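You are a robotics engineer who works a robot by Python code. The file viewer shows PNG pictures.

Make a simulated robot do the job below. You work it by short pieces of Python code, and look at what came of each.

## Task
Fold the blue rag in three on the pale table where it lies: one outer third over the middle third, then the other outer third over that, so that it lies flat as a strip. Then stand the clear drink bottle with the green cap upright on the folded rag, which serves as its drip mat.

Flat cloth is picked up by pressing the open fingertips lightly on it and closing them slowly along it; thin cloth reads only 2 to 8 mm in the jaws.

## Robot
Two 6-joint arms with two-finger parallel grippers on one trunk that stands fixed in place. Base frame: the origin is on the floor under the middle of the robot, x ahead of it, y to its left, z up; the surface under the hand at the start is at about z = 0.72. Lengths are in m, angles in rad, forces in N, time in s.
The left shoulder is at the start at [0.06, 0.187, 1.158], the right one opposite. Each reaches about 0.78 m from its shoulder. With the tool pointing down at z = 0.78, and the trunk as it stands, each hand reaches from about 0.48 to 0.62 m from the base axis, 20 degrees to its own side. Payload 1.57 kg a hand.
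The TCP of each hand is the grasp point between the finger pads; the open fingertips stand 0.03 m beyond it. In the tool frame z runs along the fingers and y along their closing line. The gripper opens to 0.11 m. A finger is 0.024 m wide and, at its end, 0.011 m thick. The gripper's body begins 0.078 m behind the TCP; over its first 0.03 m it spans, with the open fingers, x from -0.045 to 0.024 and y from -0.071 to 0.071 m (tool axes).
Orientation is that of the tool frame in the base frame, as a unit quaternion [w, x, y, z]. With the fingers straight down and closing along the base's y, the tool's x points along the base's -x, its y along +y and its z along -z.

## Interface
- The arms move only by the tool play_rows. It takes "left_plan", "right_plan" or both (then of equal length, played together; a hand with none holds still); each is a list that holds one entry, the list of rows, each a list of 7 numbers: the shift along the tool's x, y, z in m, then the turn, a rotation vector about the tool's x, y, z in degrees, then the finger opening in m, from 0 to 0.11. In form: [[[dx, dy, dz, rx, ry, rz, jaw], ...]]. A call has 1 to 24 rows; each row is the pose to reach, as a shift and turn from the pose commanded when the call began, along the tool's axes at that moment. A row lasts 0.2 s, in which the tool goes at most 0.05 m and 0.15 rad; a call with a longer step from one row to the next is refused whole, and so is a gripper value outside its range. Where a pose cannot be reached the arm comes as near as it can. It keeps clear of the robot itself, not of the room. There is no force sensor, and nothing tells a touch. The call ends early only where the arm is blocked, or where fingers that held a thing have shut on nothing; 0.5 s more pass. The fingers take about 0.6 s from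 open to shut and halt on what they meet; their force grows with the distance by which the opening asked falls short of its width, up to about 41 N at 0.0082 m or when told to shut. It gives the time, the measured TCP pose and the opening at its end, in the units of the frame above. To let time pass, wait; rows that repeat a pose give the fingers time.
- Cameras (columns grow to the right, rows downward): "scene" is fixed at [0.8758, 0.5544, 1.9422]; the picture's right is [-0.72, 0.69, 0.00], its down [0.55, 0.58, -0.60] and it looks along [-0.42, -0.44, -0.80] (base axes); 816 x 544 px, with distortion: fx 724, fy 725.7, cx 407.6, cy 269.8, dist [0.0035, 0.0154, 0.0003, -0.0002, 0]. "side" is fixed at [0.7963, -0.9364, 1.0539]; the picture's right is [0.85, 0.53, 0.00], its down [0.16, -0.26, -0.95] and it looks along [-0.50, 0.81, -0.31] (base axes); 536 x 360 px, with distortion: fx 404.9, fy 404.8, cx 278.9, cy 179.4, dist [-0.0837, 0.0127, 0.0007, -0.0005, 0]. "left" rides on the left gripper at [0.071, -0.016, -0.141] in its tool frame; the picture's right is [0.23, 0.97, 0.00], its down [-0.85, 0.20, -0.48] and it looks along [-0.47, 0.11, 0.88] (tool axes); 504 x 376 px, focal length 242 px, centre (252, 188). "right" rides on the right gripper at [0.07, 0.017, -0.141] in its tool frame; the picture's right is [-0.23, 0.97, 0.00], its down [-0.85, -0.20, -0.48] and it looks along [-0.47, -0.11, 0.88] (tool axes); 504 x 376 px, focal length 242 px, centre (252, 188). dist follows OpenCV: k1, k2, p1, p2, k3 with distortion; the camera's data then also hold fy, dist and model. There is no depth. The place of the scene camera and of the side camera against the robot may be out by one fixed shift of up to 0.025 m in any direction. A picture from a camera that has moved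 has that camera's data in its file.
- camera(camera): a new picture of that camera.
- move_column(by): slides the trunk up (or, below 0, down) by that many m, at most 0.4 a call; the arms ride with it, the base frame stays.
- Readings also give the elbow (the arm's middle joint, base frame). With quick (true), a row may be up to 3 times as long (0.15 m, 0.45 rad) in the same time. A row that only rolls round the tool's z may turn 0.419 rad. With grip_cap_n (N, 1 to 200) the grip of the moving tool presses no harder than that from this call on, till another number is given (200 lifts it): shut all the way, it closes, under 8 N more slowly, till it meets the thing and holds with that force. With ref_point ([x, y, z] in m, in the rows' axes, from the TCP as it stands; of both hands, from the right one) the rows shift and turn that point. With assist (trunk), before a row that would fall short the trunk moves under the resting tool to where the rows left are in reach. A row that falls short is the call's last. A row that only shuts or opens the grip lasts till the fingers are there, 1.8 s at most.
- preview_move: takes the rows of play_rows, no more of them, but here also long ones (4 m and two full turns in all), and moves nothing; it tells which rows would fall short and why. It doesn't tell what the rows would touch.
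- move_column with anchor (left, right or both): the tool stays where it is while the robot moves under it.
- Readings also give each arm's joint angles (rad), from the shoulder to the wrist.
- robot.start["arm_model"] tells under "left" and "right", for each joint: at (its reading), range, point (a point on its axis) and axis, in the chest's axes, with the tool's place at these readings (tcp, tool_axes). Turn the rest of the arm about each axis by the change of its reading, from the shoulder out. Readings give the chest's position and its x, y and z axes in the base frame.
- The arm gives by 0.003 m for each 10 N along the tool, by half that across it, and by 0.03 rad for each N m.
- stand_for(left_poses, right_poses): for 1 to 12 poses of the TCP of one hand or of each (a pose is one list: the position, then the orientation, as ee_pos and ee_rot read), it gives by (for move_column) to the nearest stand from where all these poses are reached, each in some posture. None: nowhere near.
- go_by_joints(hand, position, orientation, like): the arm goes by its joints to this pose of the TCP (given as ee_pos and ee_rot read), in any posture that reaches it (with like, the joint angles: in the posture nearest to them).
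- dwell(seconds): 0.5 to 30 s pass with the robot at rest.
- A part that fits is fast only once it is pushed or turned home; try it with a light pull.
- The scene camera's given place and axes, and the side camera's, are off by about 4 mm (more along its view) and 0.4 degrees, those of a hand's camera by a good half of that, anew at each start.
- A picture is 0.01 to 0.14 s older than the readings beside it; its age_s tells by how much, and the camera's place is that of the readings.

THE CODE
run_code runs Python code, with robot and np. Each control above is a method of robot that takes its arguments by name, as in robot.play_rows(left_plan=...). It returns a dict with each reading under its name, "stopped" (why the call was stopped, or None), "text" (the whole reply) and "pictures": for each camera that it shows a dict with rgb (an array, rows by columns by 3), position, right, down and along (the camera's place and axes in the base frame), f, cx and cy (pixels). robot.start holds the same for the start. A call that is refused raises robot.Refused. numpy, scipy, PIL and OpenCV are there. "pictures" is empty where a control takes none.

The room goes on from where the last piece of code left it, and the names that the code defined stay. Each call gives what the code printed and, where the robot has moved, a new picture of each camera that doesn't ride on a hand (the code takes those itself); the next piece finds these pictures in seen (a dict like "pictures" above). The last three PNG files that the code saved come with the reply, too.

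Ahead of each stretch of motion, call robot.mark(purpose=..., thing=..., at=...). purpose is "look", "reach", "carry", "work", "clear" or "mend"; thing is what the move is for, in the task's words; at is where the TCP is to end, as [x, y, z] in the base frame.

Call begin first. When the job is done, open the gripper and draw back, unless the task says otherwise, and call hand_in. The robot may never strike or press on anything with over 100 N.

Request:
begin()

```text
The code runs in /workdir/runs/start0.
clock: 0.0
left_ee_pos: [0.4029, -0.0608, 0.9637]
left_ee_rot: [-0.001, 0.0, 1.0, 0.001]
left_opening: 0.1101
left_joint angles: [-0.627, 0.716, 0.0, 1.587, 0.0, 0.838, 0.627]
left_elbow: [0.2329, 0.0645, 1.3538]
right_ee_pos: [0.3321, -0.3839, 1.035]
right_ee_rot: [-0.001, 0.0, 1.0, 0.001]
right_opening: 0.11
right_joint angles: [0.621, 0.325, 0.0, 1.96, 0.0, 0.857, -0.621]
right_elbow: [0.1593, -0.2578, 1.418]
trunk travel left (down, up): [-0.686, 0.304]
chest position: [0.0006, -0.001, 1.1581]
chest axes: [[1.0, 0.0, -0.001], [0.0, 1.0, 0.0013], [0.001, -0.0013, 1.0]]
at 0 s; pictures: scene, side
```

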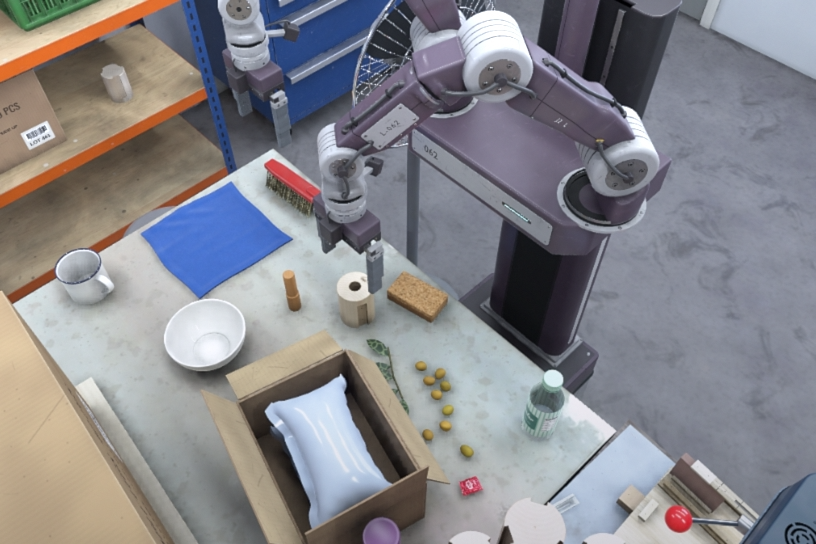

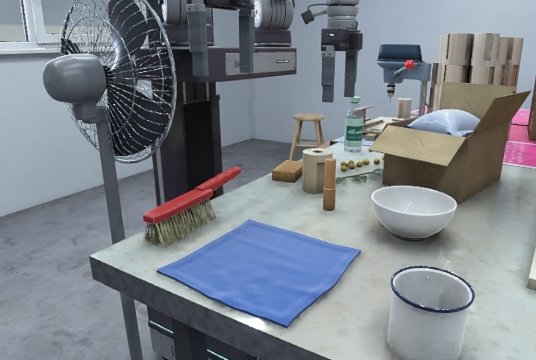

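```python
import cv2, json
from PIL import Image
print(robot.start.keys())
print(robot.start['text'])
print(json.dumps(robot.start['arm_model'],default=lambda o: np.asarray(o).tolist()))
P={}
for c in ['scene','side','left','right']:
    r=robot.camera(camera=c)
    P[c]=r['pictures'][c]
    print(c,{k:(v if k!='rgb' else v.shape) for k,v in P[c].items()})
def sv(name,img,s=1):
    Image.fromarray(cv2.resize(img,None,fx=s,fy=s,interpolation=cv2.INTER_CUBIC)).save(name)
sv('a.png',P['scene']['rgb'],2)
sv('l.png',P['left']['rgb'],2)
sv('r.png',P['right']['rgb'],2)
P0=dict(P)
```

```text
dict_keys(['stopped', 'text', 'clock', 'left_ee_pos', 'left_ee_rot', 'left_opening', 'left_joint angles', 'left_elbow', 'right_ee_pos', 'right_ee_rot', 'right_opening', 'right_joint angles', 'right_elbow', 'trunk travel left (down, up)', 'chest position', 'chest axes', 'pictures', 'arm_model'])
clock: 0.0
left_ee_pos: [0.4029, -0.0608, 0.9637]
left_ee_rot: [-0.001, 0.0, 1.0, 0.001]
left_opening: 0.1101
left_joint angles: [-0.627, 0.716, 0.0, 1.587, 0.0, 0.838, 0.627]
left_elbow: [0.2329, 0.0645, 1.3538]
right_ee_pos: [0.3321, -0.3839, 1.035]
right_ee_rot: [-0.001, 0.0, 1.0, 0.001]
right_opening: 0.11
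right_joint angles: [0.621, 0.325, 0.0, 1.96, 0.0, 0.857, -0.621]
right_elbow: [0.1593, -0.2578, 1.418]
trunk travel left (down, up): [-0.686, 0.304]
chest position: [0.0006, -0.001, 1.1581]
chest axes: [[1.0, 0.0, -0.001], [0.0, 1.0, 0.0013], [0.001, -0.0013, 1.0]]
{"left": {"at": [-0.62745, 0.71576, 0.0, 1.5872, 0.00035, 0.83828, 0.6271], "range": [[-2.25147, 2.25147], [-0.31416, 2.70526], [0.0, 0.0], [0.03491, 2.56563], [-2.86234, 2.86234], [-0.95993, 2.00713], [-3.00197, 3.00197]], "point": [[0.0589, 0.1887, -0.0998], [0.0588, 0.1888, 0.0002], [0.1043, 0.1559, 0.0649], [0.2308, 0.0643, 0.1942], [0.2973, 0.016, 0.1654], [0.4003, -0.0588, 0.0513], [0.4004, -0.0589, -0.0187]], "axis": [[-0.001, 0.0013, 1.0], [0.587, 0.8096, -0.0004], [0.0, 0.0, 0.0], [0.587, 0.8096, -0.0004], [-0.6028, 0.4374, 0.6673], [0.5869, 0.8097, -0.0006], [-0.0011, 0.0016, 1.0]], "slides": [false, false, false, false, false, false, false], "tcp": [0.4006, -0.0591, -0.1917], "tool_axes": [[-1.0, 0.0001, -0.0011], [0.0001, 1.0, -0.0016], [0.0011, -0.0016, -1.0]]}, "right": {"at": [0.62151, 0.32446, 0.0, 1.95966, -0.00052, 0.85748, -0.62134], "range": [[-2.25147, 2.25147], [-0.31416, 2.70526], [0.0, 0.0], [0.03491, 2.56563], [-2.86234, 2.86234], [-0.95993, 2.00713], [-3.00197, 3.00197]], "point": [[0.0589, -0.186, -0.0994], [0.0588, -0.1859, 0.0006], [0.0809, -0.2017, 0.0819], [0.1583, -0.257, 0.261], [0.2255, -0.3052, 0.2337], [0.3307, -0.3806, 0.1221], [0.3308, -0.3807, 0.0521]], "axis": [[0.001, -0.0013, -1.0], [0.5823, 0.813, -0.0004], [0.0, 0.0, 0.0], [0.5823, 0.813, -0.0004], [0.6155, -0.4412, -0.6531], [0.582, 0.8132, -0.0008], [0.0009, -0.0016, -1.0]], "slides": [false, false, false, false, false, false, false], "tcp": [0.3309, -0.381, -0.1209], "tool_axes": [[-1.0, 0.0, -0.0009], [0.0, 1.0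, -0.0016], [0.0009, -0.0016, -1.0]]}}
scene {'position': array([0.8758, 0.5544, 1.9422]), 'right': array([-0.7219,  0.692 ,  0.    ]), 'down': array([ 0.5514,  0.5752, -0.6042]), 'along': array([-0.4181, -0.4361, -0.7968]), 'f': 724.0, 'cx': 407.6, 'cy': 269.8, 'fy': 725.7, 'dist': array([ 0.0035,  0.0154,  0.0003, -0.0002,  0.    ]), 'model': 'radial', 'age_s': 0.028, 'rgb': (544, 816, 3)}
side {'position': array([ 0.7963, -0.9364,  1.0539]), 'right': array([0.8489, 0.5285, 0.    ]), 'down': array([ 0.1628, -0.2615, -0.9514]), 'along': array([-0.5028,  0.8076, -0.3081]), 'f': 404.9, 'cx': 278.9, 'cy': 179.4, 'fy': 404.8, 'dist': array([-0.0837,  0.0127,  0.0007, -0.0005,  0.    ]), 'model': 'radial', 'age_s': 0.028, 'rgb': (360, 536, 3)}
left {'position': array([ 0.3317, -0.0791,  1.1036]), 'right': array([-0.2264,  0.9741,  0.0015]), 'down': array([0.856 , 0.1983, 0.4774]), 'along': array([ 0.4647,  0.1094, -0.8787]), 'f': 241.9, 'cx': 252.0, 'cy': 188.0, 'age_s': 0.016, 'rgb': (376, 504, 3)}
right {'position': array([ 0.2621, -0.3679,  1.1754]), 'right': array([0.2269, 0.974 , 0.0013]), 'down': array([ 0.8557, -0.1999,  0.4774]), 'along': array([ 0.4652, -0.1072, -0.8787]), 'f': 241.9, 'cx': 252.0, 'cy': 188.0, 'age_s': 0.016, 'rgb': (376, 504, 3)}
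at 0 s; pictures: a.png, l.png, r.png
```

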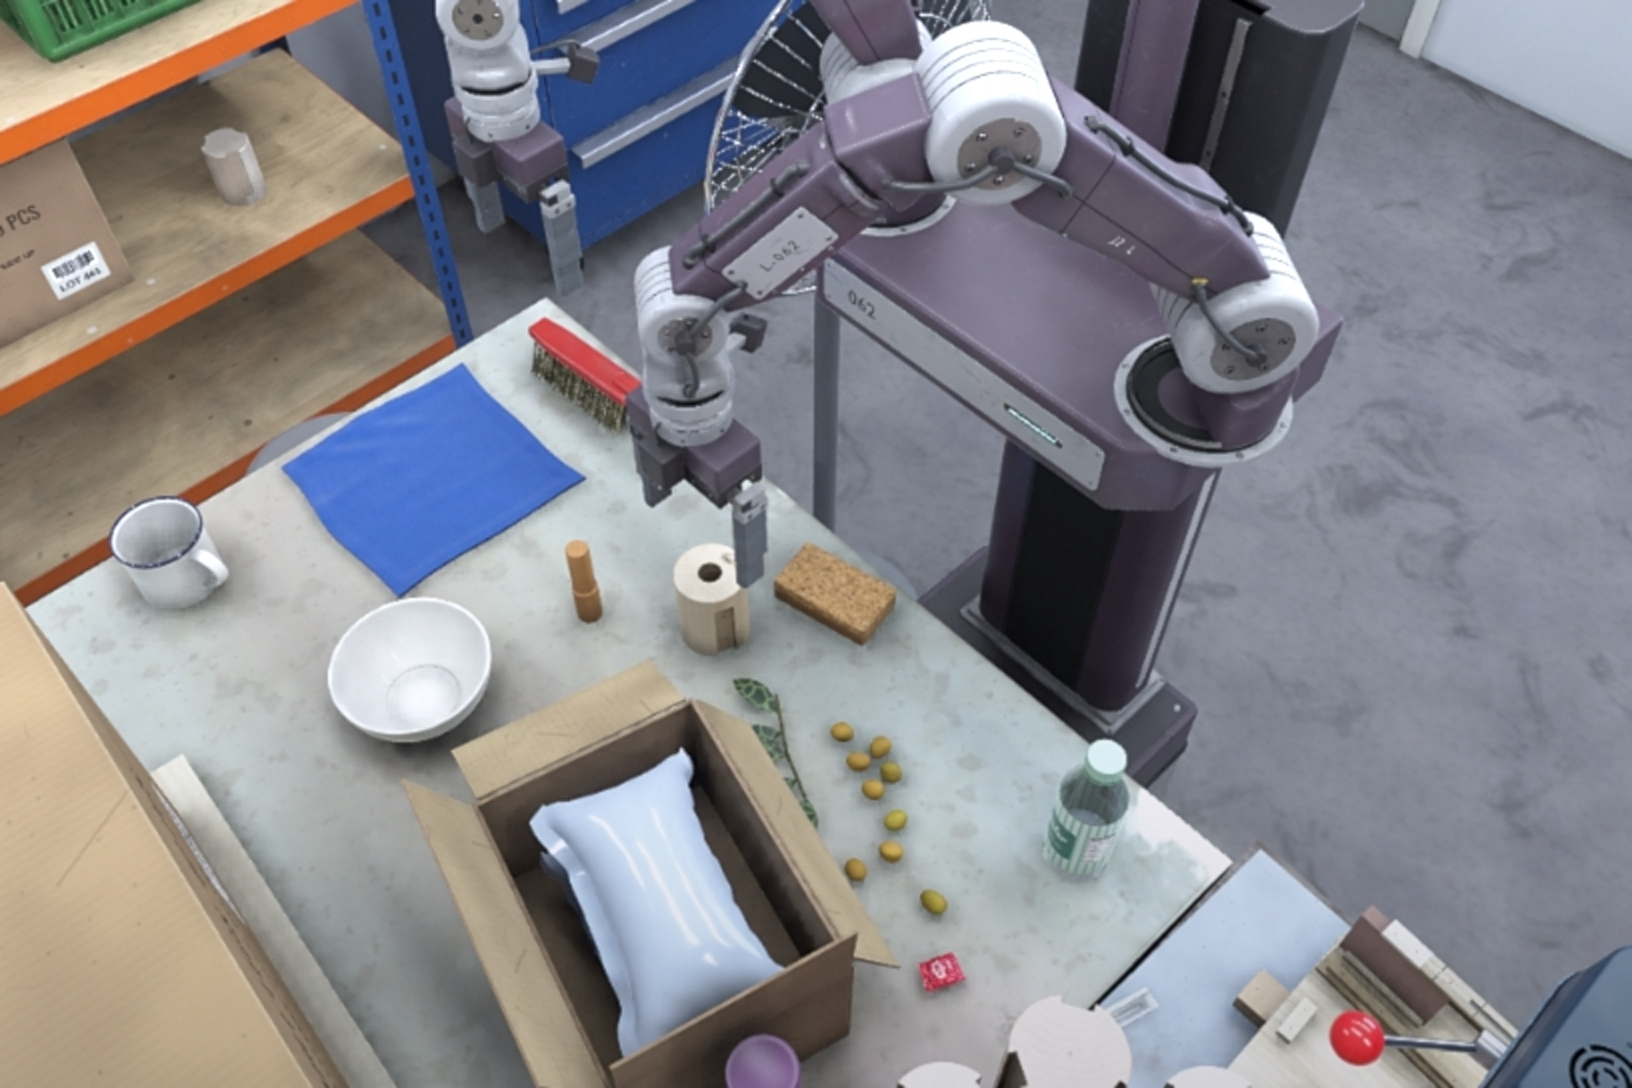

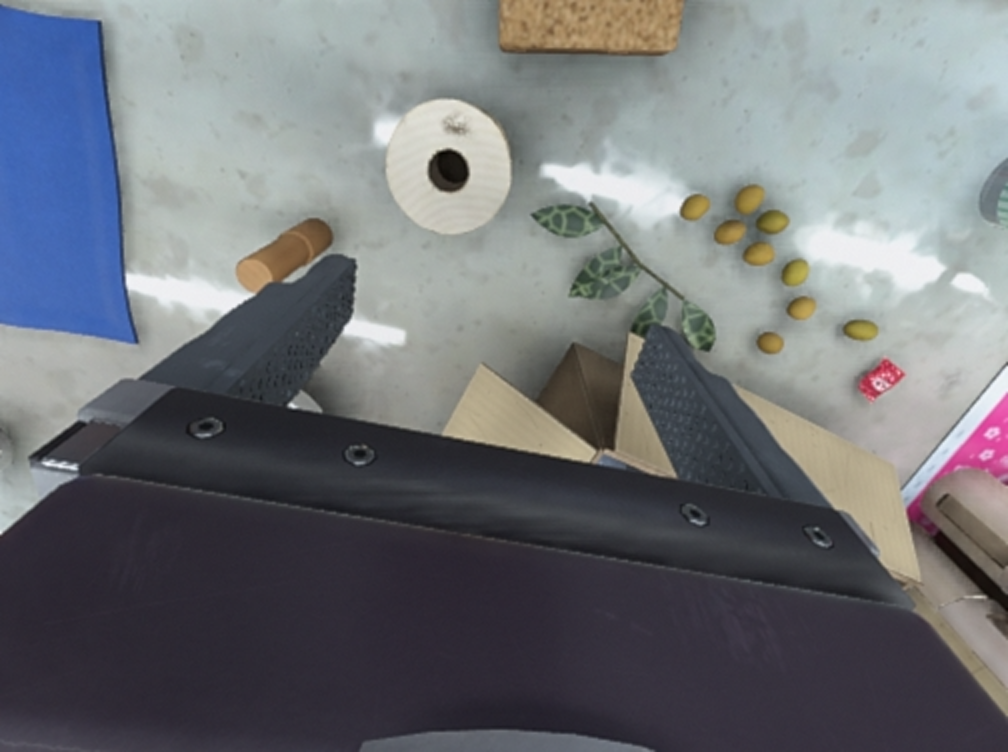

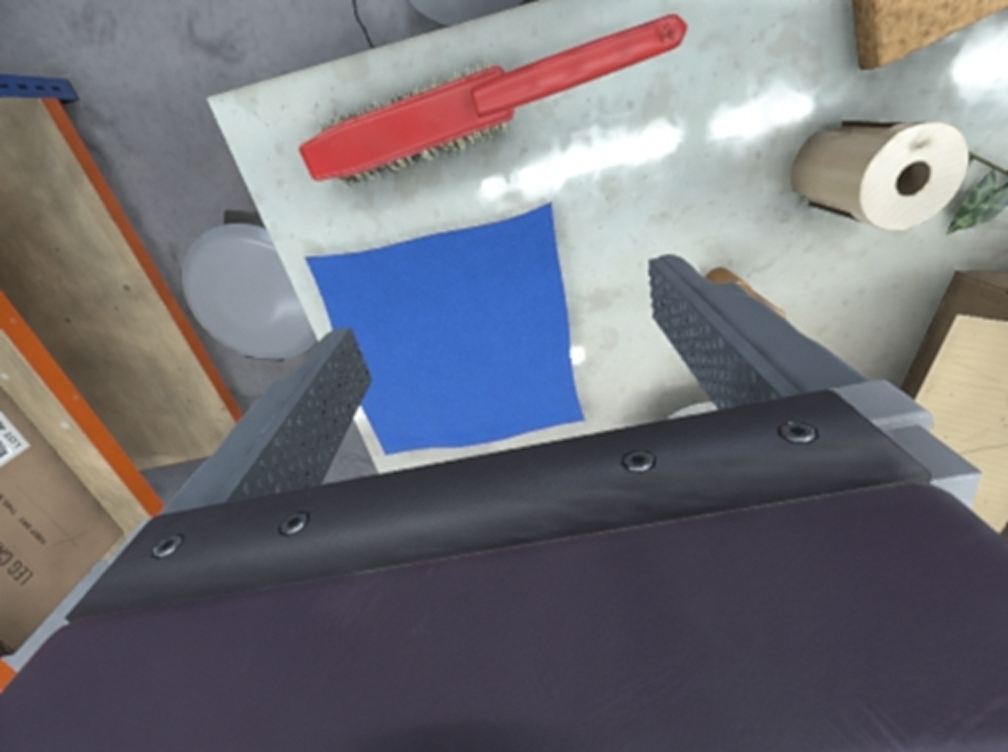

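```python
from scipy.spatial.transform import Rotation as Rot
def K(c): return np.array([[c['f'],0,c['cx']],[0,c.get('fy',c['f']),c['cy']],[0,0,1.]])
def ray(c,u,v):
    d=np.array(c.get('dist',np.zeros(5)),float)
    p=cv2.undistortPoints(np.array([[[u,v]]],float),K(c),d)[0,0]
    r=p[0]*np.array(c['right'])+p[1]*np.array(c['down'])+np.array(c['along'])
    return np.array(c['position']),r/np.linalg.norm(r)
def onz(c,u,v,z):
    o,r=ray(c,u,v); return o+r*(z-o[2])/r[2]
def proj(c,X):
    X=np.atleast_2d(X)-np.array(c['position'])
    Y=np.stack([X@np.array(c['right']),X@np.array(c['down']),X@np.array(c['along'])],1)
    p,_=cv2.projectPoints(Y,np.zeros(3),np.zeros(3),K(c),np.array(c.get('dist',np.zeros(5)),float))
    return p[:,0]
def tri(obs):
    A=np.zeros((3,3));b=np.zeros(3);R=[]
    for c,u,v in obs:
        o,r=ray(c,u,v);M=np.eye(3)-np.outer(r,r);A+=M;b+=M@o;R.append((o,M))
    X=np.linalg.solve(A,b)
    return X,[round(float(np.linalg.norm(M@(X-o))),4) for o,M in R]
def crop(c,name,x0,y0,x1,y1,s,grid=20):
    im=cv2.resize(np.ascontiguousarray(c['rgb'][y0:y1,x0:x1]),None,fx=s,fy=s,interpolation=cv2.INTER_CUBIC)
    if grid:
      for x in range((x0//grid+1)*grid,x1,grid):
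        X=int((x-x0+.5)*s);cv2.line(im,(X,0),(X,10),(255,255,0),1);cv2.putText(im,str(x),(X-12,22),0,.4,(255,0,0),1)
      for y in range((y0//grid+1)*grid,y1,grid):
        Y=int((y-y0+.5)*s);cv2.line(im,(0,Y),(10,Y),(255,255,0),1);cv2.putText(im,str(y),(12,Y+4),0,.4,(255,0,0),1)
    Image.fromarray(im).save(name)
crop(P['scene'],'a.png',120,130,340,320,6)
crop(P['side'],'b.png',80,150,400,350,4)
crop(P['scene'],'c.png',490,350,620,460,8)
```

```text
at 0 s; pictures: a.png, b.png, c.png
```

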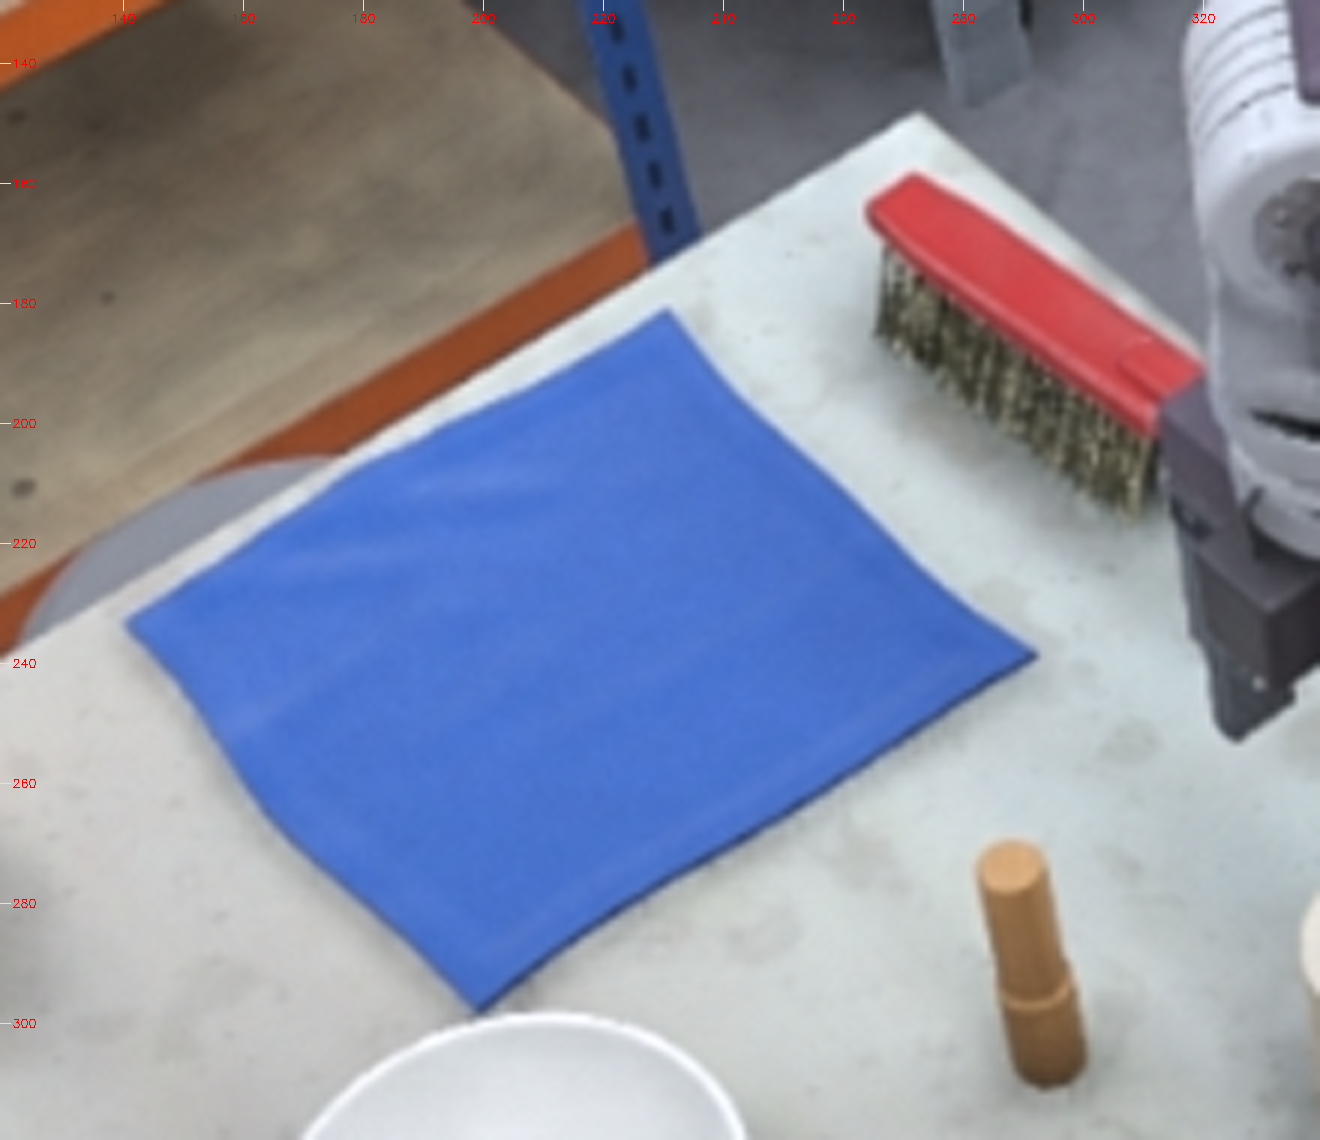

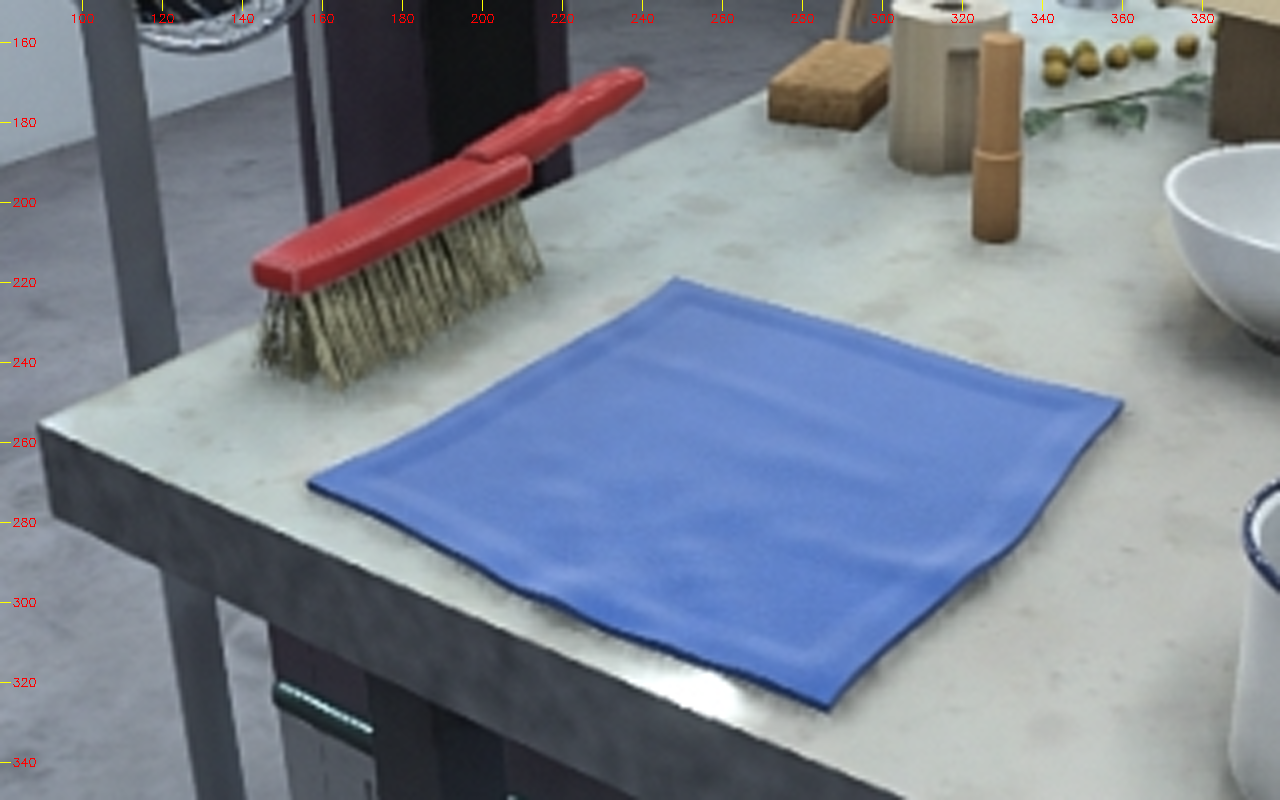

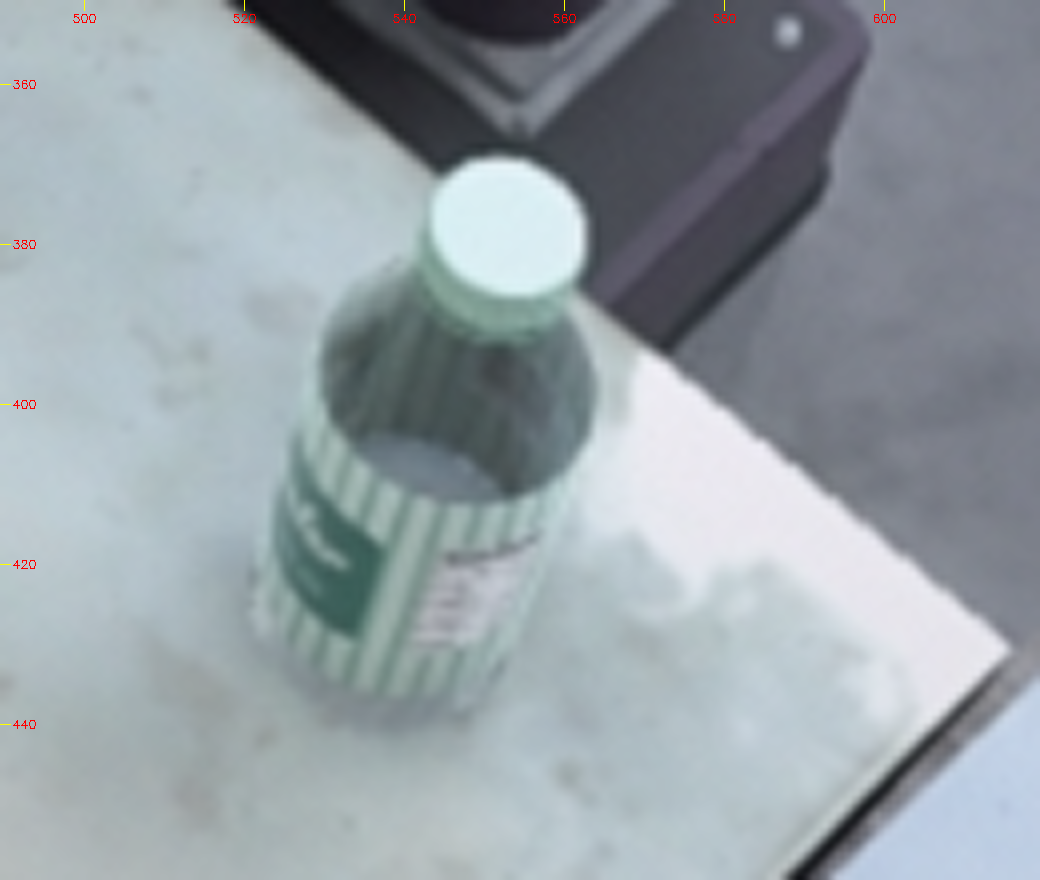

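```python
S,D,L,R=P['scene'],P['side'],P['left'],P['right']
def cs(x,y): return (120+x/6-.5,130+y/6-.5)
def cd(x,y): return (80+x/4-.5,150+y/4-.5)
def h2(x,y): return (x/2-.25,y/2-.25)
pts={
'A_nearright':dict(S=cs(668,309),D=cd(307,484),R=h2(306,257)),
'B_nearleft':dict(S=cs(1039,654),D=cd(677,277),R=h2(552,202),L=h2(101,20)),
'C_farleft':dict(S=cs(478,1011),D=cd(1125,401),R=h2(584,421),L=h2(137,344)),
'D_farright':dict(S=cs(124,623),D=cd(829,709),R=h2(385,455)),
'tablecorner':dict(S=cs(920,112),D=cd(38,424),R=h2(207,97)),
'peg top':dict(S=cs(1012,866),D=cd(1001,37),L=h2(254,274)),
'roll hole':dict(S=h2(709,572),D=cd(950,6),L=h2(449,170),R=h2(913,178)),
'olive0':dict(S=h2(842,732),L=h2(695,207),D=cd(1056,73)),
'oliveLast':dict(S=h2(933,901),L=h2(861,330)),
'red':dict(S=h2(941,971),L=h2(880,379)),
}
C=dict(S=S,D=D,L=L,R=R)
for n,o in pts.items():
    print(n)
    for ks in ['SD','LR','SDLR']:
        ob=[(C[k],*o[k]) for k in ks if k in o]
        if len(ob)>1:
            X,e=tri(ob);print('  ',ks,X.round(4),e)
    print('    ',{k:onz(C[k],*o[k],0.722)[:2].round(4).tolist() for k in o})
crop(P['side'],'b.png',300,70,420,190,8)
```

```text
A_nearright
   SD [ 0.3556 -0.5781  0.7325] [0.0025, 0.0025]
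   SDLR [ 0.3457 -0.5764  0.7266] [0.011, 0.004, 0.0112]
     {'S': [0.3536, -0.5856], 'D': [0.3371, -0.5655], 'R': [0.3352, -0.5759]}
B_nearleft
   SD [ 0.3595 -0.3431  0.7328] [0.0027, 0.0027]
   LR [ 0.3389 -0.3418  0.7227] [0.0002, 0.0002]
   SDLR [ 0.347  -0.3411  0.7265] [0.0134, 0.0077, 0.0085, 0.0084]
     {'S': [0.3576, -0.3492], 'D': [0.3405, -0.3211], 'R': [0.3393, -0.3418], 'L': [0.3388, -0.3422]}
C_farleft
   SD [ 0.595  -0.3498  0.7333] [0.0023, 0.0023]
   LR [ 0.5758 -0.3491  0.7222] [0.0016, 0.0016]
   SDLR [ 0.5855 -0.3498  0.7234] [0.0113, 0.0107, 0.0105, 0.0071]
     {'S': [0.5947, -0.3573], 'D': [0.5852, -0.3281], 'R': [0.5778, -0.3492], 'L': [0.5741, -0.3485]}
D_farright
   SD [ 0.5904 -0.584   0.7322] [0.0022, 0.0022]
   SDLR [ 0.5838 -0.5841  0.7245] [0.0088, 0.0064, 0.0111]
     {'S': [0.5902, -0.5924], 'D': [0.5813, -0.5723], 'R': [0.5721, -0.583]}
tablecorner
   SD [ 0.2171 -0.6021  0.7281] [0.0021, 0.0021]
   SDLR [ 0.2068 -0.6004  0.7243] [0.0106, 0.0024, 0.0107]
     {'S': [0.2159, -0.6057], 'D': [0.2023, -0.5951], 'R': [0.1959, -0.5997]}
peg top
   SD [ 0.4645 -0.2021  0.8381] [0.0028, 0.0028]
   SDLR [ 0.4565 -0.2019  0.8324] [0.009, 0.0076, 0.013]
     {'S': [0.4244, -0.2798], 'D': [0.2791, 0.1988], 'L': [0.4876, -0.2491]}
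roll hole
   SD [ 0.3855 -0.1026  0.823 ] [0.0028, 0.0028]
   LR [ 0.3645 -0.102   0.8173] [0.0004, 0.0004]
   SDLR [ 0.3736 -0.1013  0.8174] [0.0124, 0.0094, 0.0088, 0.0092]
     {'S': [0.3444, -0.1602], 'D': [0.1989, 0.2684], 'L': [0.3759, -0.1098], 'R': [0.3912, -0.0312]}
olive0
   SD [0.3806 0.0757 0.7372] [0.0026, 0.0026]
   SDLR [0.372  0.0747 0.7324] [0.0087, 0.008, 0.0137]
     {'S': [0.3771, 0.0707], 'L': [0.3593, 0.0755], 'D': [0.3567, 0.1276]}
oliveLast
   SDLR [0.4288 0.2518 0.719 ] [0.009, 0.009]
     {'S': [0.4383, 0.2489], 'L': [0.4208, 0.2548]}
red
   SDLR [0.4691 0.2998 0.7151] [0.0089, 0.0089]
     {'S': [0.4796, 0.2974], 'L': [0.4596, 0.2988]}
at 0 s; pictures: b.png
```

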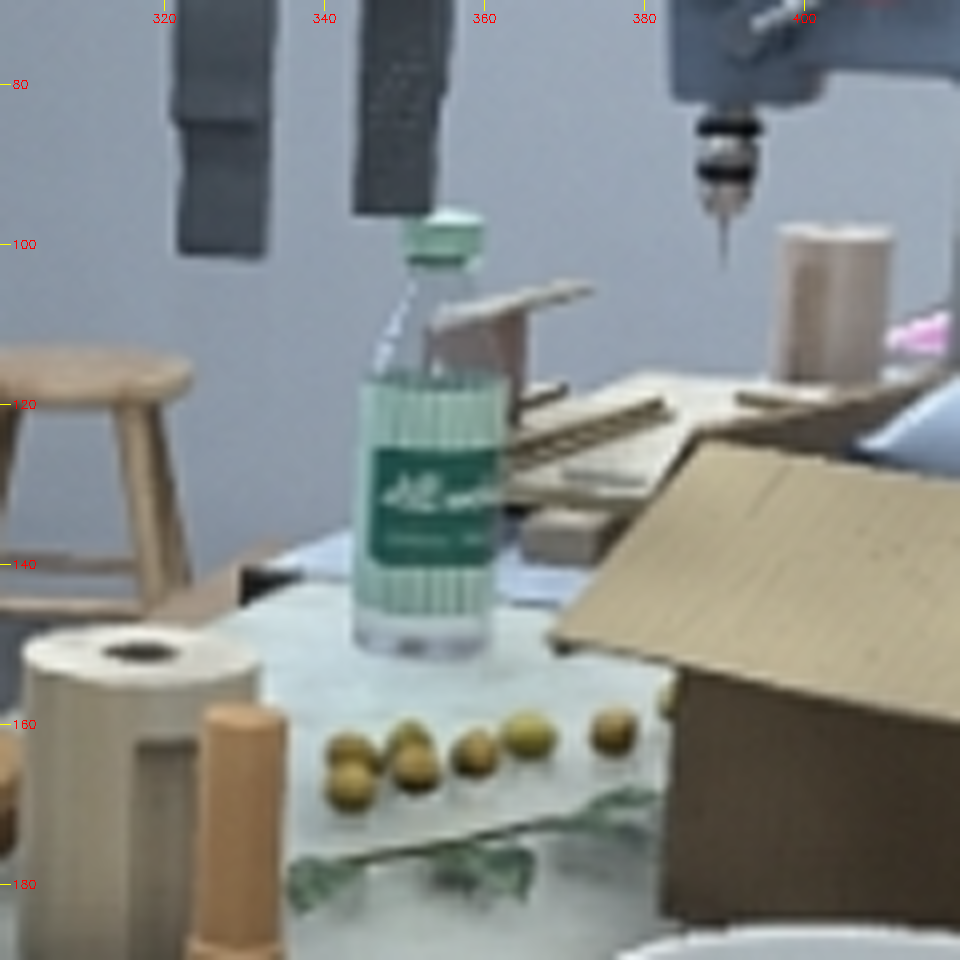

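```python
from scipy.optimize import least_squares
def cb(x,y): return (300+x/8-.5,70+y/8-.5)
def cc(x,y): return (490+x/8-.5,350+y/8-.5)
pts['cap']=dict(S=cc(507,225),D=cb(444,217))
pts['oliveLast']['D']=cd(1217,33) if False else None
del pts['oliveLast']['D']
pts['olive6']=dict(S=h2(856,869),L=h2(770,342),D=cb(614,732))
pts['roll hole']['D']=cb(140,652)
names=list(pts)
def adj(c,dt,rv):
    c=dict(c);M=Rot.from_rotvec(rv).as_matrix()
    c['position']=np.array(c['position'])+dt
    for k in['right','down','along']: c[k]=M@np.array(c[k])
    return c
def cams(p):
    sh=p[:3]
    return dict(S=adj(S,sh+p[3:6],p[6:9]),D=adj(D,sh+p[9:12],p[12:15]),L=adj(L,p[15:18],p[18:21]),R=adj(R,p[21:24],p[24:27]))
known=[('D',[0.4029,-0.0608-0.0605,0.9337],cb(222,256)),('D',[0.4029,-0.0608+0.0605,0.9337],cb(394,213))]
def res(p):
    CC=cams(p);r=[]
    X=p[27:].reshape(-1,3)
    for n,x in zip(names,X):
        for k,uv in pts[n].items(): r+=list((proj(CC[k],x)[0]-uv)/0.6)
    for k,x,uv in known: r+=list((proj(CC[k],np.array(x))[0]-uv)/1.)
    r+=list(p[:3]/.015)
    for i,s in zip([3,9,15,21],[1,1,.55,.55]):
        r+=list(p[i:i+3]/(.003*s))+list(p[i+3:i+6]/(.005*s))
    r+=list((X[1:4,2]-X[0,2])/.001)
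    return np.array(r)
X0=np.array([tri([(C[k],*uv) for k,uv in pts[n].items()])[0] for n in names])
sol=least_squares(res,np.r_[np.zeros(27),X0.ravel()],x_scale=0.01)
pcal=sol.x;print(sol.cost,pcal[:27].reshape(-1,3).round(4))
for n,x in zip(names,pcal[27:].reshape(-1,3)):print(n,x.round(4))
CC=cams(pcal)
def fixS(c): return adj(c,pcal[:3]+pcal[3:6],pcal[6:9])
def fixD(c): return adj(c,pcal[:3]+pcal[9:12],pcal[12:15])
def ortho(c,z,x0,x1,y0,y1,s=2000,grid=0.05):
    # top view: up = +x, right = -y
    xs=np.arange(x1,x0,-1/s);ys=np.arange(y1,y0,-1/s)
    XX,YY=np.meshgrid(xs,ys,indexing='ij')
    Q=np.stack([XX.ravel(),YY.ravel(),np.full(XX.size,z)],1)-c['position']
    a=Q@c['right']/(Q@c['along']);b=Q@c['down']/(Q@c['along'])
    k1,k2,p1,p2,k3=c.get('dist',np.zeros(5));r2=a*a+b*b;g=1+k1*r2+k2*r2*r2
    u=(a*g+2*p1*a*b+p2*(r2+2*a*a))*c['f']+c['cx'];v=(b*g+p1*(r2+2*b*b)+2*p2*a*b)*c.get('fy',c['f'])+c['cy']
    im=cv2.remap(c['rgb'],u.reshape(XX.shape).astype(np.float32),v.reshape(XX.shape).astype(np.float32),cv2.INTER_CUBIC)
    ov=im.copy()
    for x in np.arange(np.ceil(x0/grid)*grid,x1,grid):
        r=int(round((x1-x)*s));cv2.line(ov,(0,r),(im.shape[1],r),(255,255,0),1);cv2.putText(ov,'%.2f'%x,(2,r-2),0,.4,(255,0,0),1);cv2.putText(im,'%.2f'%x,(2,r-2),0,.4,(255,0,0),1)
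    for y in np.arange(np.ceil(y0/grid)*grid,y1,grid):
        r=int(round((y1-y)*s));cv2.line(ov,(r,0),(r,im.shape[0]),(255,255,0),1);cv2.putText(ov,'%.2f'%y,(r+2,12),0,.4,(255,0,0),1);cv2.putText(im,'%.2f'%y,(r+2,12),0,.4,(255,0,0),1)
    return cv2.addWeighted(im,.6,ov,.4,0)
sv('a.png',ortho(CC['S'],0.72,0.1,0.95,-0.7,0.6,1100))
sv('b.png',ortho(CC['S'],0.723,0.25,0.67,-0.67,-0.25,2200))
```

```text
94.55704748139527 [[-0.0191 -0.0054 -0.0102]
 [-0.0009  0.0016 -0.0018]
 [ 0.0024  0.0041  0.0027]
 [ 0.0002 -0.0019  0.0014]
 [ 0.0009 -0.0044 -0.0083]
 [ 0.0008  0.0013  0.0008]
 [-0.0006 -0.0006  0.0018]
 [ 0.001  -0.0007 -0.0014]
 [-0.0002  0.0005 -0.0016]]
A_nearright [ 0.3354 -0.578   0.7204]
B_nearleft [ 0.3403 -0.3425  0.7209]
C_farleft [ 0.577 -0.349  0.721]
D_farright [ 0.5713 -0.5847  0.7197]
tablecorner [ 0.1961 -0.6026  0.716 ]
peg top [ 0.4461 -0.2009  0.828 ]
roll hole [ 0.3665 -0.1012  0.8135]
olive0 [0.3608 0.0755 0.7269]
oliveLast [0.4201 0.2512 0.7281]
red [0.4595 0.2983 0.7244]
cap [0.2955 0.3061 0.9022]
olive6 [0.4446 0.1811 0.7289]
at 0 s; pictures: a.png, b.png
```

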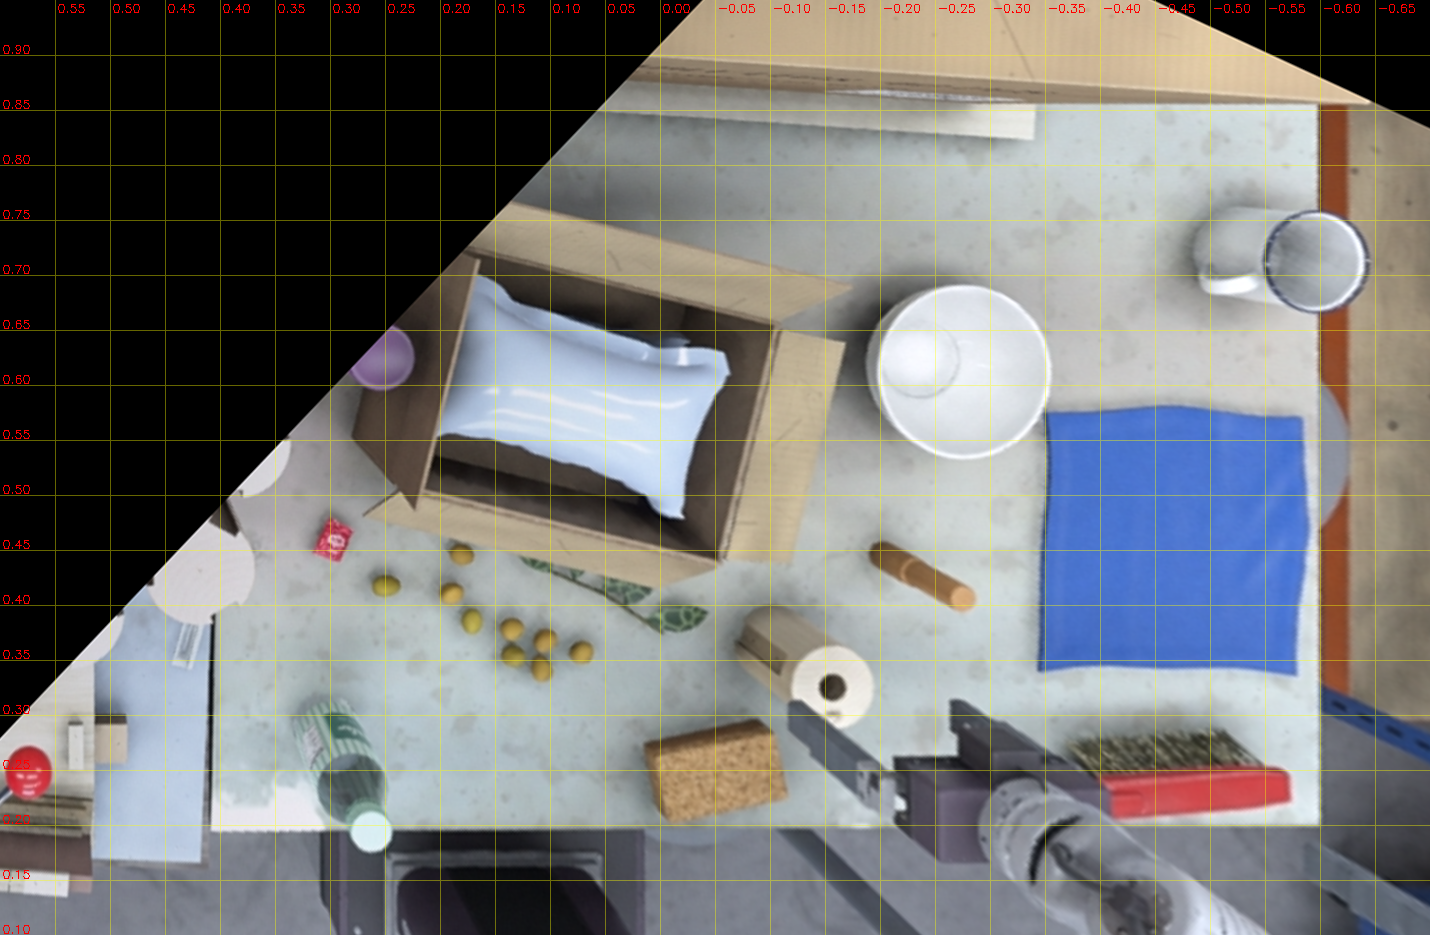

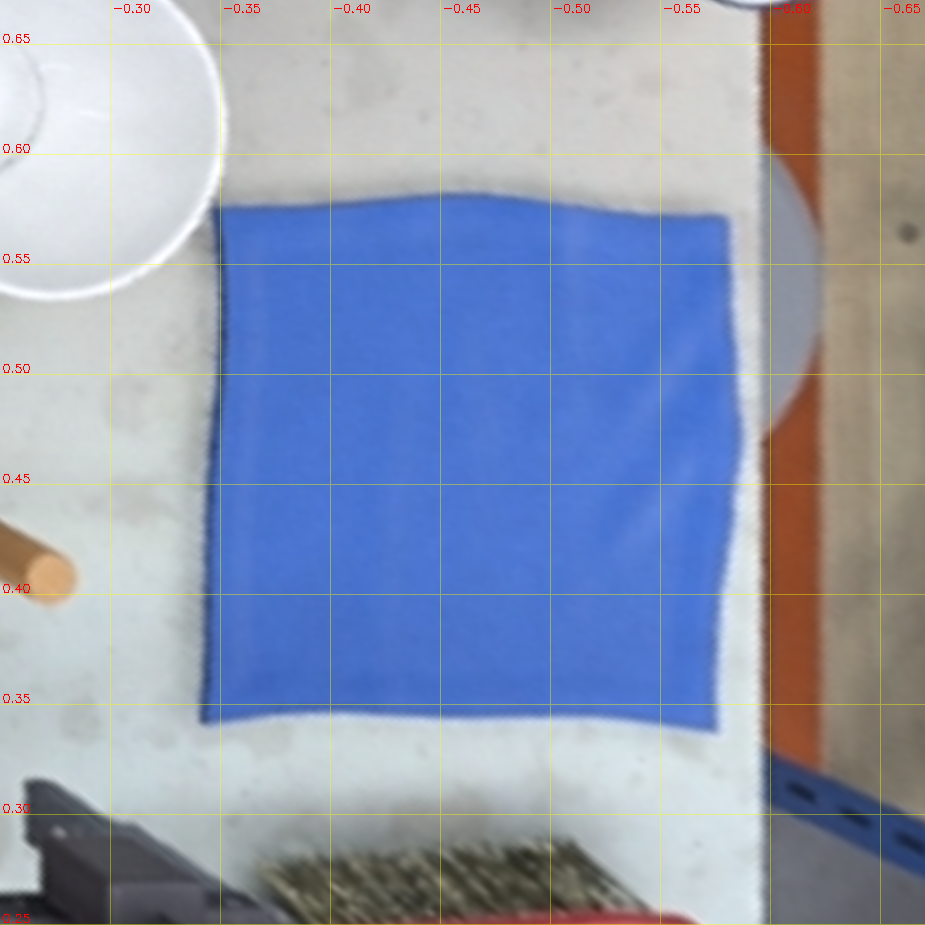

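```python
for n,x in zip(names,pcal[27:].reshape(-1,3)):
    print(n,{k:(proj(CC[k],x)[0]-uv).round(1).tolist() for k,uv in pts[n].items()})
for k,x,uv in known: print(proj(CC[k],np.array(x))[0]-uv)
crop(P['scene'],'a.png',200,0,420,320,4)
crop(P['side'],'b.png',160,0,400,130,6)
```

```text
A_nearright {'S': [0.2, -0.3], 'D': [0.6, -0.0], 'R': [-0.6, -0.0]}
B_nearleft {'S': [0.0, 0.4], 'D': [-0.4, 0.2], 'R': [0.1, 0.1], 'L': [-0.0, 0.0]}
C_farleft {'S': [-0.7, 0.9], 'D': [-0.6, 0.1], 'R': [0.5, -0.6], 'L': [-0.3, -0.0]}
D_farright {'S': [-0.5, -0.2], 'D': [0.2, -0.3], 'R': [-0.3, -0.6]}
tablecorner {'S': [0.4, -0.3], 'D': [-0.2, -0.0], 'R': [0.2, 0.3]}
peg top {'S': [-0.1, 0.2], 'D': [-0.6, -0.1], 'L': [0.0, 0.2]}
roll hole {'S': [0.4, 0.4], 'D': [-1.1, -0.3], 'L': [0.0, 0.2], 'R': [-0.1, 0.4]}
olive0 {'S': [-0.1, 0.5], 'L': [0.1, 0.9], 'D': [-2.3, -0.2]}
oliveLast {'S': [0.2, -0.1], 'L': [-0.1, 0.1]}
red {'S': [0.1, -0.0], 'L': [-0.1, 0.1]}
cap {'S': [-0.4, 1.0], 'D': [-1.8, -1.2]}
olive6 {'S': [0.6, -2.3], 'L': [0.6, -1.4], 'D': [5.8, 1.7]}
[1.05613581 0.18230028]
[0.29511125 0.50228329]
at 0 s; pictures: a.png, b.png
```

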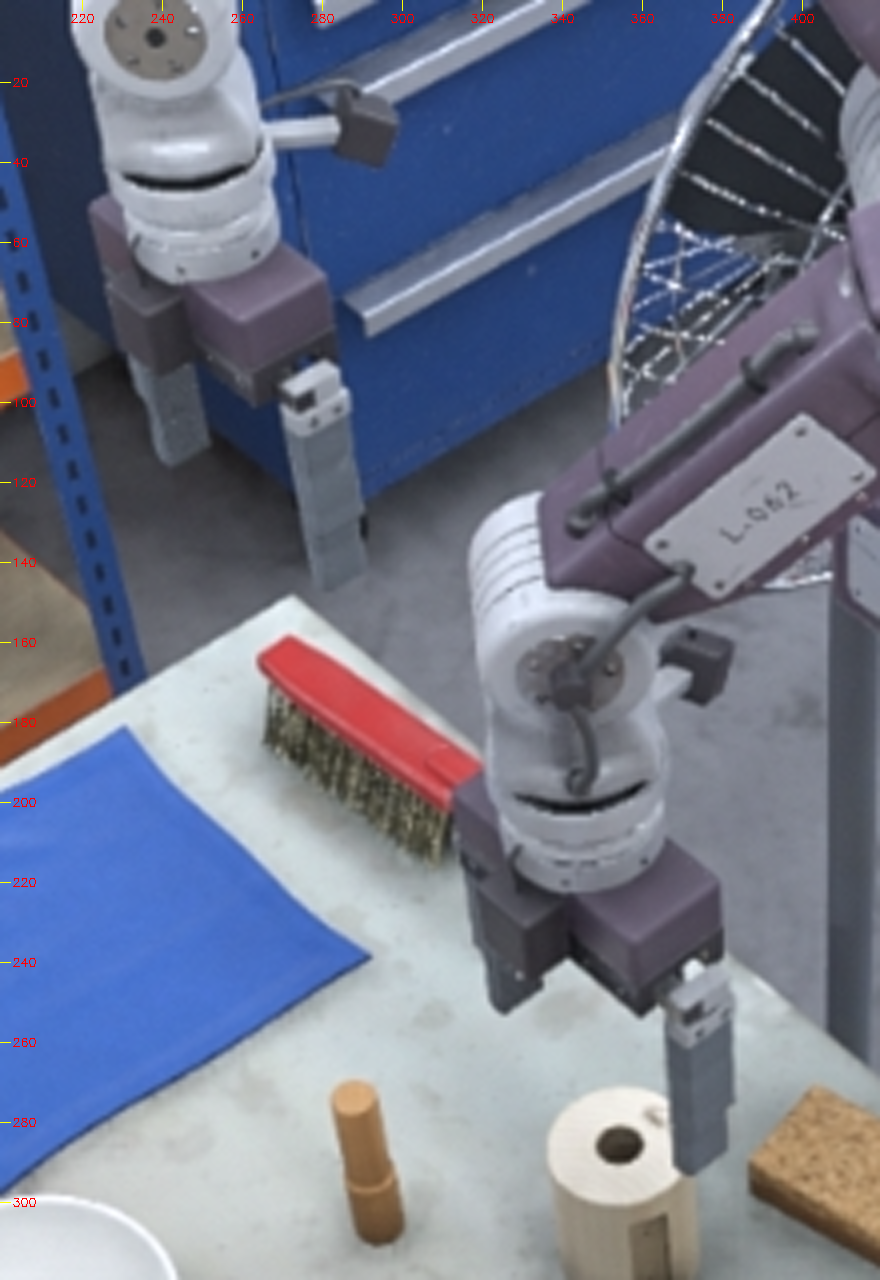

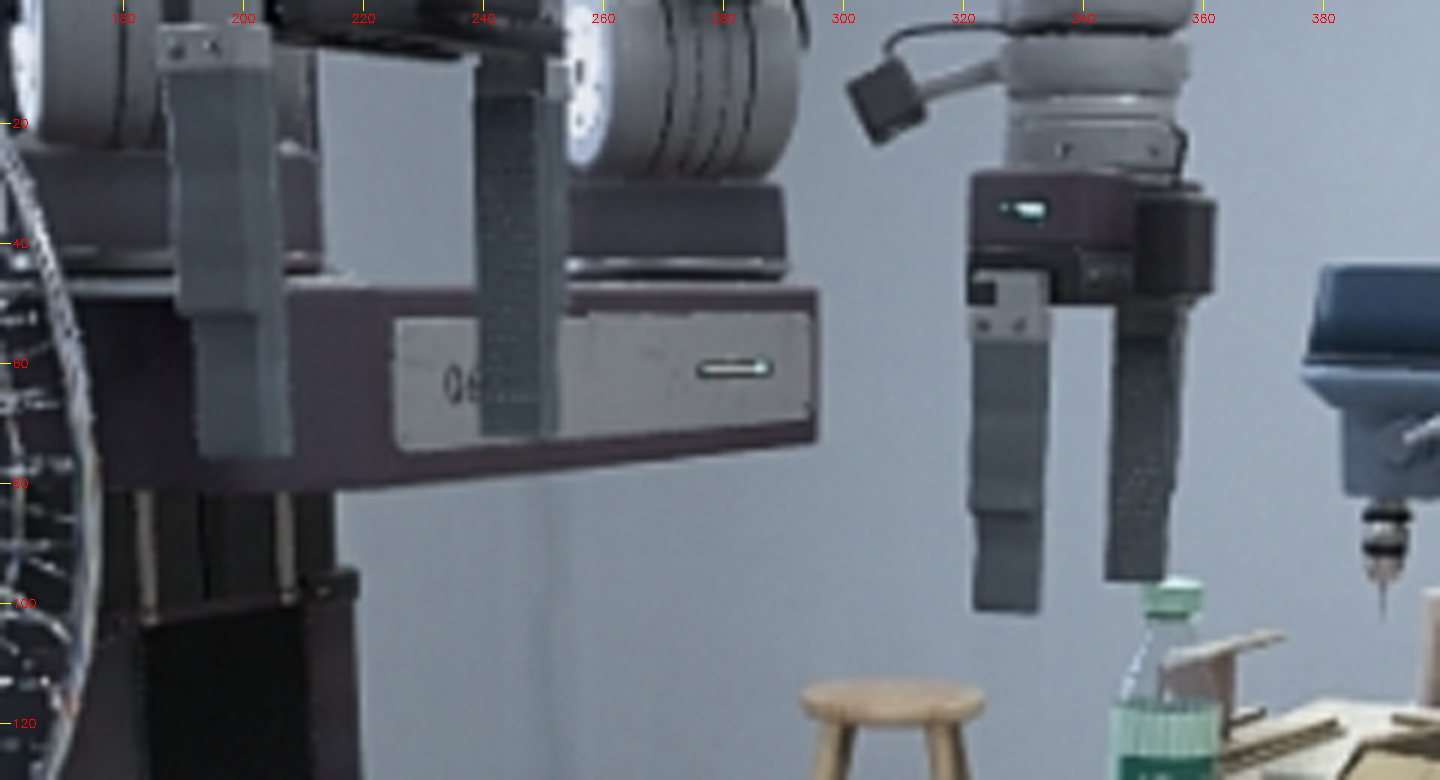

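```python
del pts['olive6']['D']
def ca(x,y): return (200+x/4-.5,y/4-.5)
def cb2(x,y): return (160+x/6-.5,y/6-.5)
known=[('D',[0.4029,-0.0608-0.0605,0.9337],cb2(1007,611)),('D',[0.4029,-0.0608+0.0605,0.9337],cb2(1135,579)),
('D',[0.3321,-0.3839-0.0605,1.005],cb2(245,457)),('D',[0.3321,-0.3839+0.0605,1.005],cb2(520,436)),
('S',[0.4029+.012,-0.0608+0.066,0.9337],ca(690,1177)),('S',[0.3321+.012,-0.3839+0.066,1.005],ca(325,592)),
('S',[0.4029+.012,-0.0608-0.055,0.9337],ca(505,1014)),('S',[0.3321+.012,-0.3839-0.055,1.005],ca(170,467))]
sol=least_squares(res,pcal,x_scale=0.01)
pcal=sol.x;print(sol.cost,pcal[:27].reshape(-1,3).round(4));CC=cams(pcal)
cov=np.linalg.inv(sol.jac.T@sol.jac);sd=np.sqrt(np.diag(cov))[27:].reshape(-1,3)
for n,x,s in zip(names,pcal[27:].reshape(-1,3),sd):
    print(n,x.round(4),s.round(4),{k:(proj(CC[k],x)[0]-uv).round(1).tolist() for k,uv in pts[n].items()})
for k,x,uv in known: print(k,proj(CC[k],np.array(x))[0]-uv)
s_,d_,l_,r_=CC['S'],CC['D'],CC['L'],CC['R']
print('brush end',tri([(s_,*cs(890,190)),(d_,*cd(274,266)),(r_,*h2(308,163))]))
print('brush handle',tri([(d_,*cd(630,72)),(r_,*h2(671,30))]))
print('bowl',tri([(s_,*h2(410,669)),(d_,414,199.5)]))
print('mug',tri([(s_,*h2(157,533)),(d_,432,289)]))
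print('box flap',tri([(s_,*h2(652,660)),(l_,*h2(482,363))]),tri([(s_,*h2(690,700)),(l_,*h2(601,452))]))
print('fan pole', tri([(s_,*h2(826,400)),(d_,113,200)]))
print('bottle base',onz(s_,*cc(378,615),0.718),onz(d_,*cb(421,645),.718))
```

```text
12.551349844271058 [[-0.0107  0.0023 -0.0083]
 [ 0.0001  0.0012  0.0003]
 [ 0.      0.0048 -0.001 ]
 [-0.0005 -0.0011 -0.0007]
 [-0.0041  0.0024  0.0015]
 [ 0.0023  0.0021  0.0013]
 [-0.0001 -0.0031 -0.0011]
 [ 0.0023 -0.     -0.0014]
 [-0.0003 -0.0014 -0.001 ]]
A_nearright [ 0.3377 -0.5763  0.7217] [0.0013 0.0014 0.0013] {'S': [0.3, -0.0], 'D': [0.3, 0.1], 'R': [-0.3, 0.0]}
B_nearleft [ 0.3421 -0.3414  0.7217] [0.001  0.0011 0.0013] {'S': [0.1, -0.1], 'D': [-0.0, 0.3], 'R': [0.4, -0.0], 'L': [-0.2, 0.0]}
C_farleft [ 0.5792 -0.3487  0.7218] [0.0011 0.0013 0.0013] {'S': [-0.2, 0.1], 'D': [-0.1, 0.1], 'R': [0.4, -0.4], 'L': [-0.2, 0.2]}
D_farright [ 0.5746 -0.5829  0.7215] [0.0013 0.0015 0.0015] {'S': [-0.3, 0.2], 'D': [-0.2, -0.1], 'R': [0.1, 0.0]}
tablecorner [ 0.1983 -0.601   0.7179] [0.0014 0.0015 0.0017] {'S': [0.0, -0.1], 'D': [-0.1, 0.0], 'R': [0.1, 0.0]}
peg top [ 0.4483 -0.2008  0.8273] [0.001  0.0012 0.0013] {'S': [-0.1, -0.4], 'D': [0.0, 0.2], 'L': [0.2, 0.1]}
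roll hole [ 0.3685 -0.1001  0.8126] [0.0009 0.0011 0.0013] {'S': [0.3, -0.4], 'D': [0.0, -0.2], 'L': [0.4, -0.1], 'R': [-0.4, 0.5]}
olive0 [0.3631 0.0775 0.7244] [0.0012 0.0014 0.0018] {'S': [-0.0, -0.2], 'L': [0.2, 0.2], 'D': [-0.2, 0.3]}
oliveLast [0.4244 0.2552 0.7252] [0.0014 0.0017 0.0022] {'S': [0.2, -0.1], 'L': [-0.1, 0.1]}
red [0.4644 0.3026 0.7216] [0.0015 0.0018 0.0022] {'S': [0.2, -0.0], 'L': [-0.1, 0.1]}
cap [0.2954 0.3098 0.8961] [0.0018 0.0018 0.0024] {'S': [-0.0, 0.1], 'D': [-0.2, -0.1]}
olive6 [0.4522 0.1862 0.7239] [0.0014 0.0016 0.0022] {'S': [-0.0, 0.0], 'L': [0.0, -0.0]}
D [ 0.57724765 -0.18951935]
D [ 0.5810398  -0.10124838]
D [ 0.29356686 -0.29625268]
D [-0.15475363 -0.74592396]
S [-0.8099351   1.08176511]
S [0.3018373 0.1658564]
S [-0.51894927  1.34353879]
S [ 0.21857193 -0.22278258]
brush end (array([ 0.26330688, -0.52024369,  0.77511969]), [0.0007, 0.0007, 0.0005])
brush handle (array([ 0.24410847, -0.25027868,  0.78997769]), [0.0014, 0.0014])
bowl (array([ 0.63181107, -0.22654308,  0.78260457]), [0.0006, 0.0006])
mug (array([ 0.72571999, -0.5246782 ,  0.7935479 ]), [0.0008, 0.0008])
box flap (array([ 0.47712599, -0.05731478,  0.82203088]), [0.0016, 0.0016]) (array([0.49624005, 0.0222429 , 0.86910416]), [0.0015, 0.0015])
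fan pole (array([-0.02973171, -0.33940493,  0.65055533]), [0.0555, 0.0555])
bottle base [0.29642038 0.31049014 0.718     ] [0.29533339 0.30928505 0.718     ]
at 0 s; pictures: none, as the robot has not moved
```

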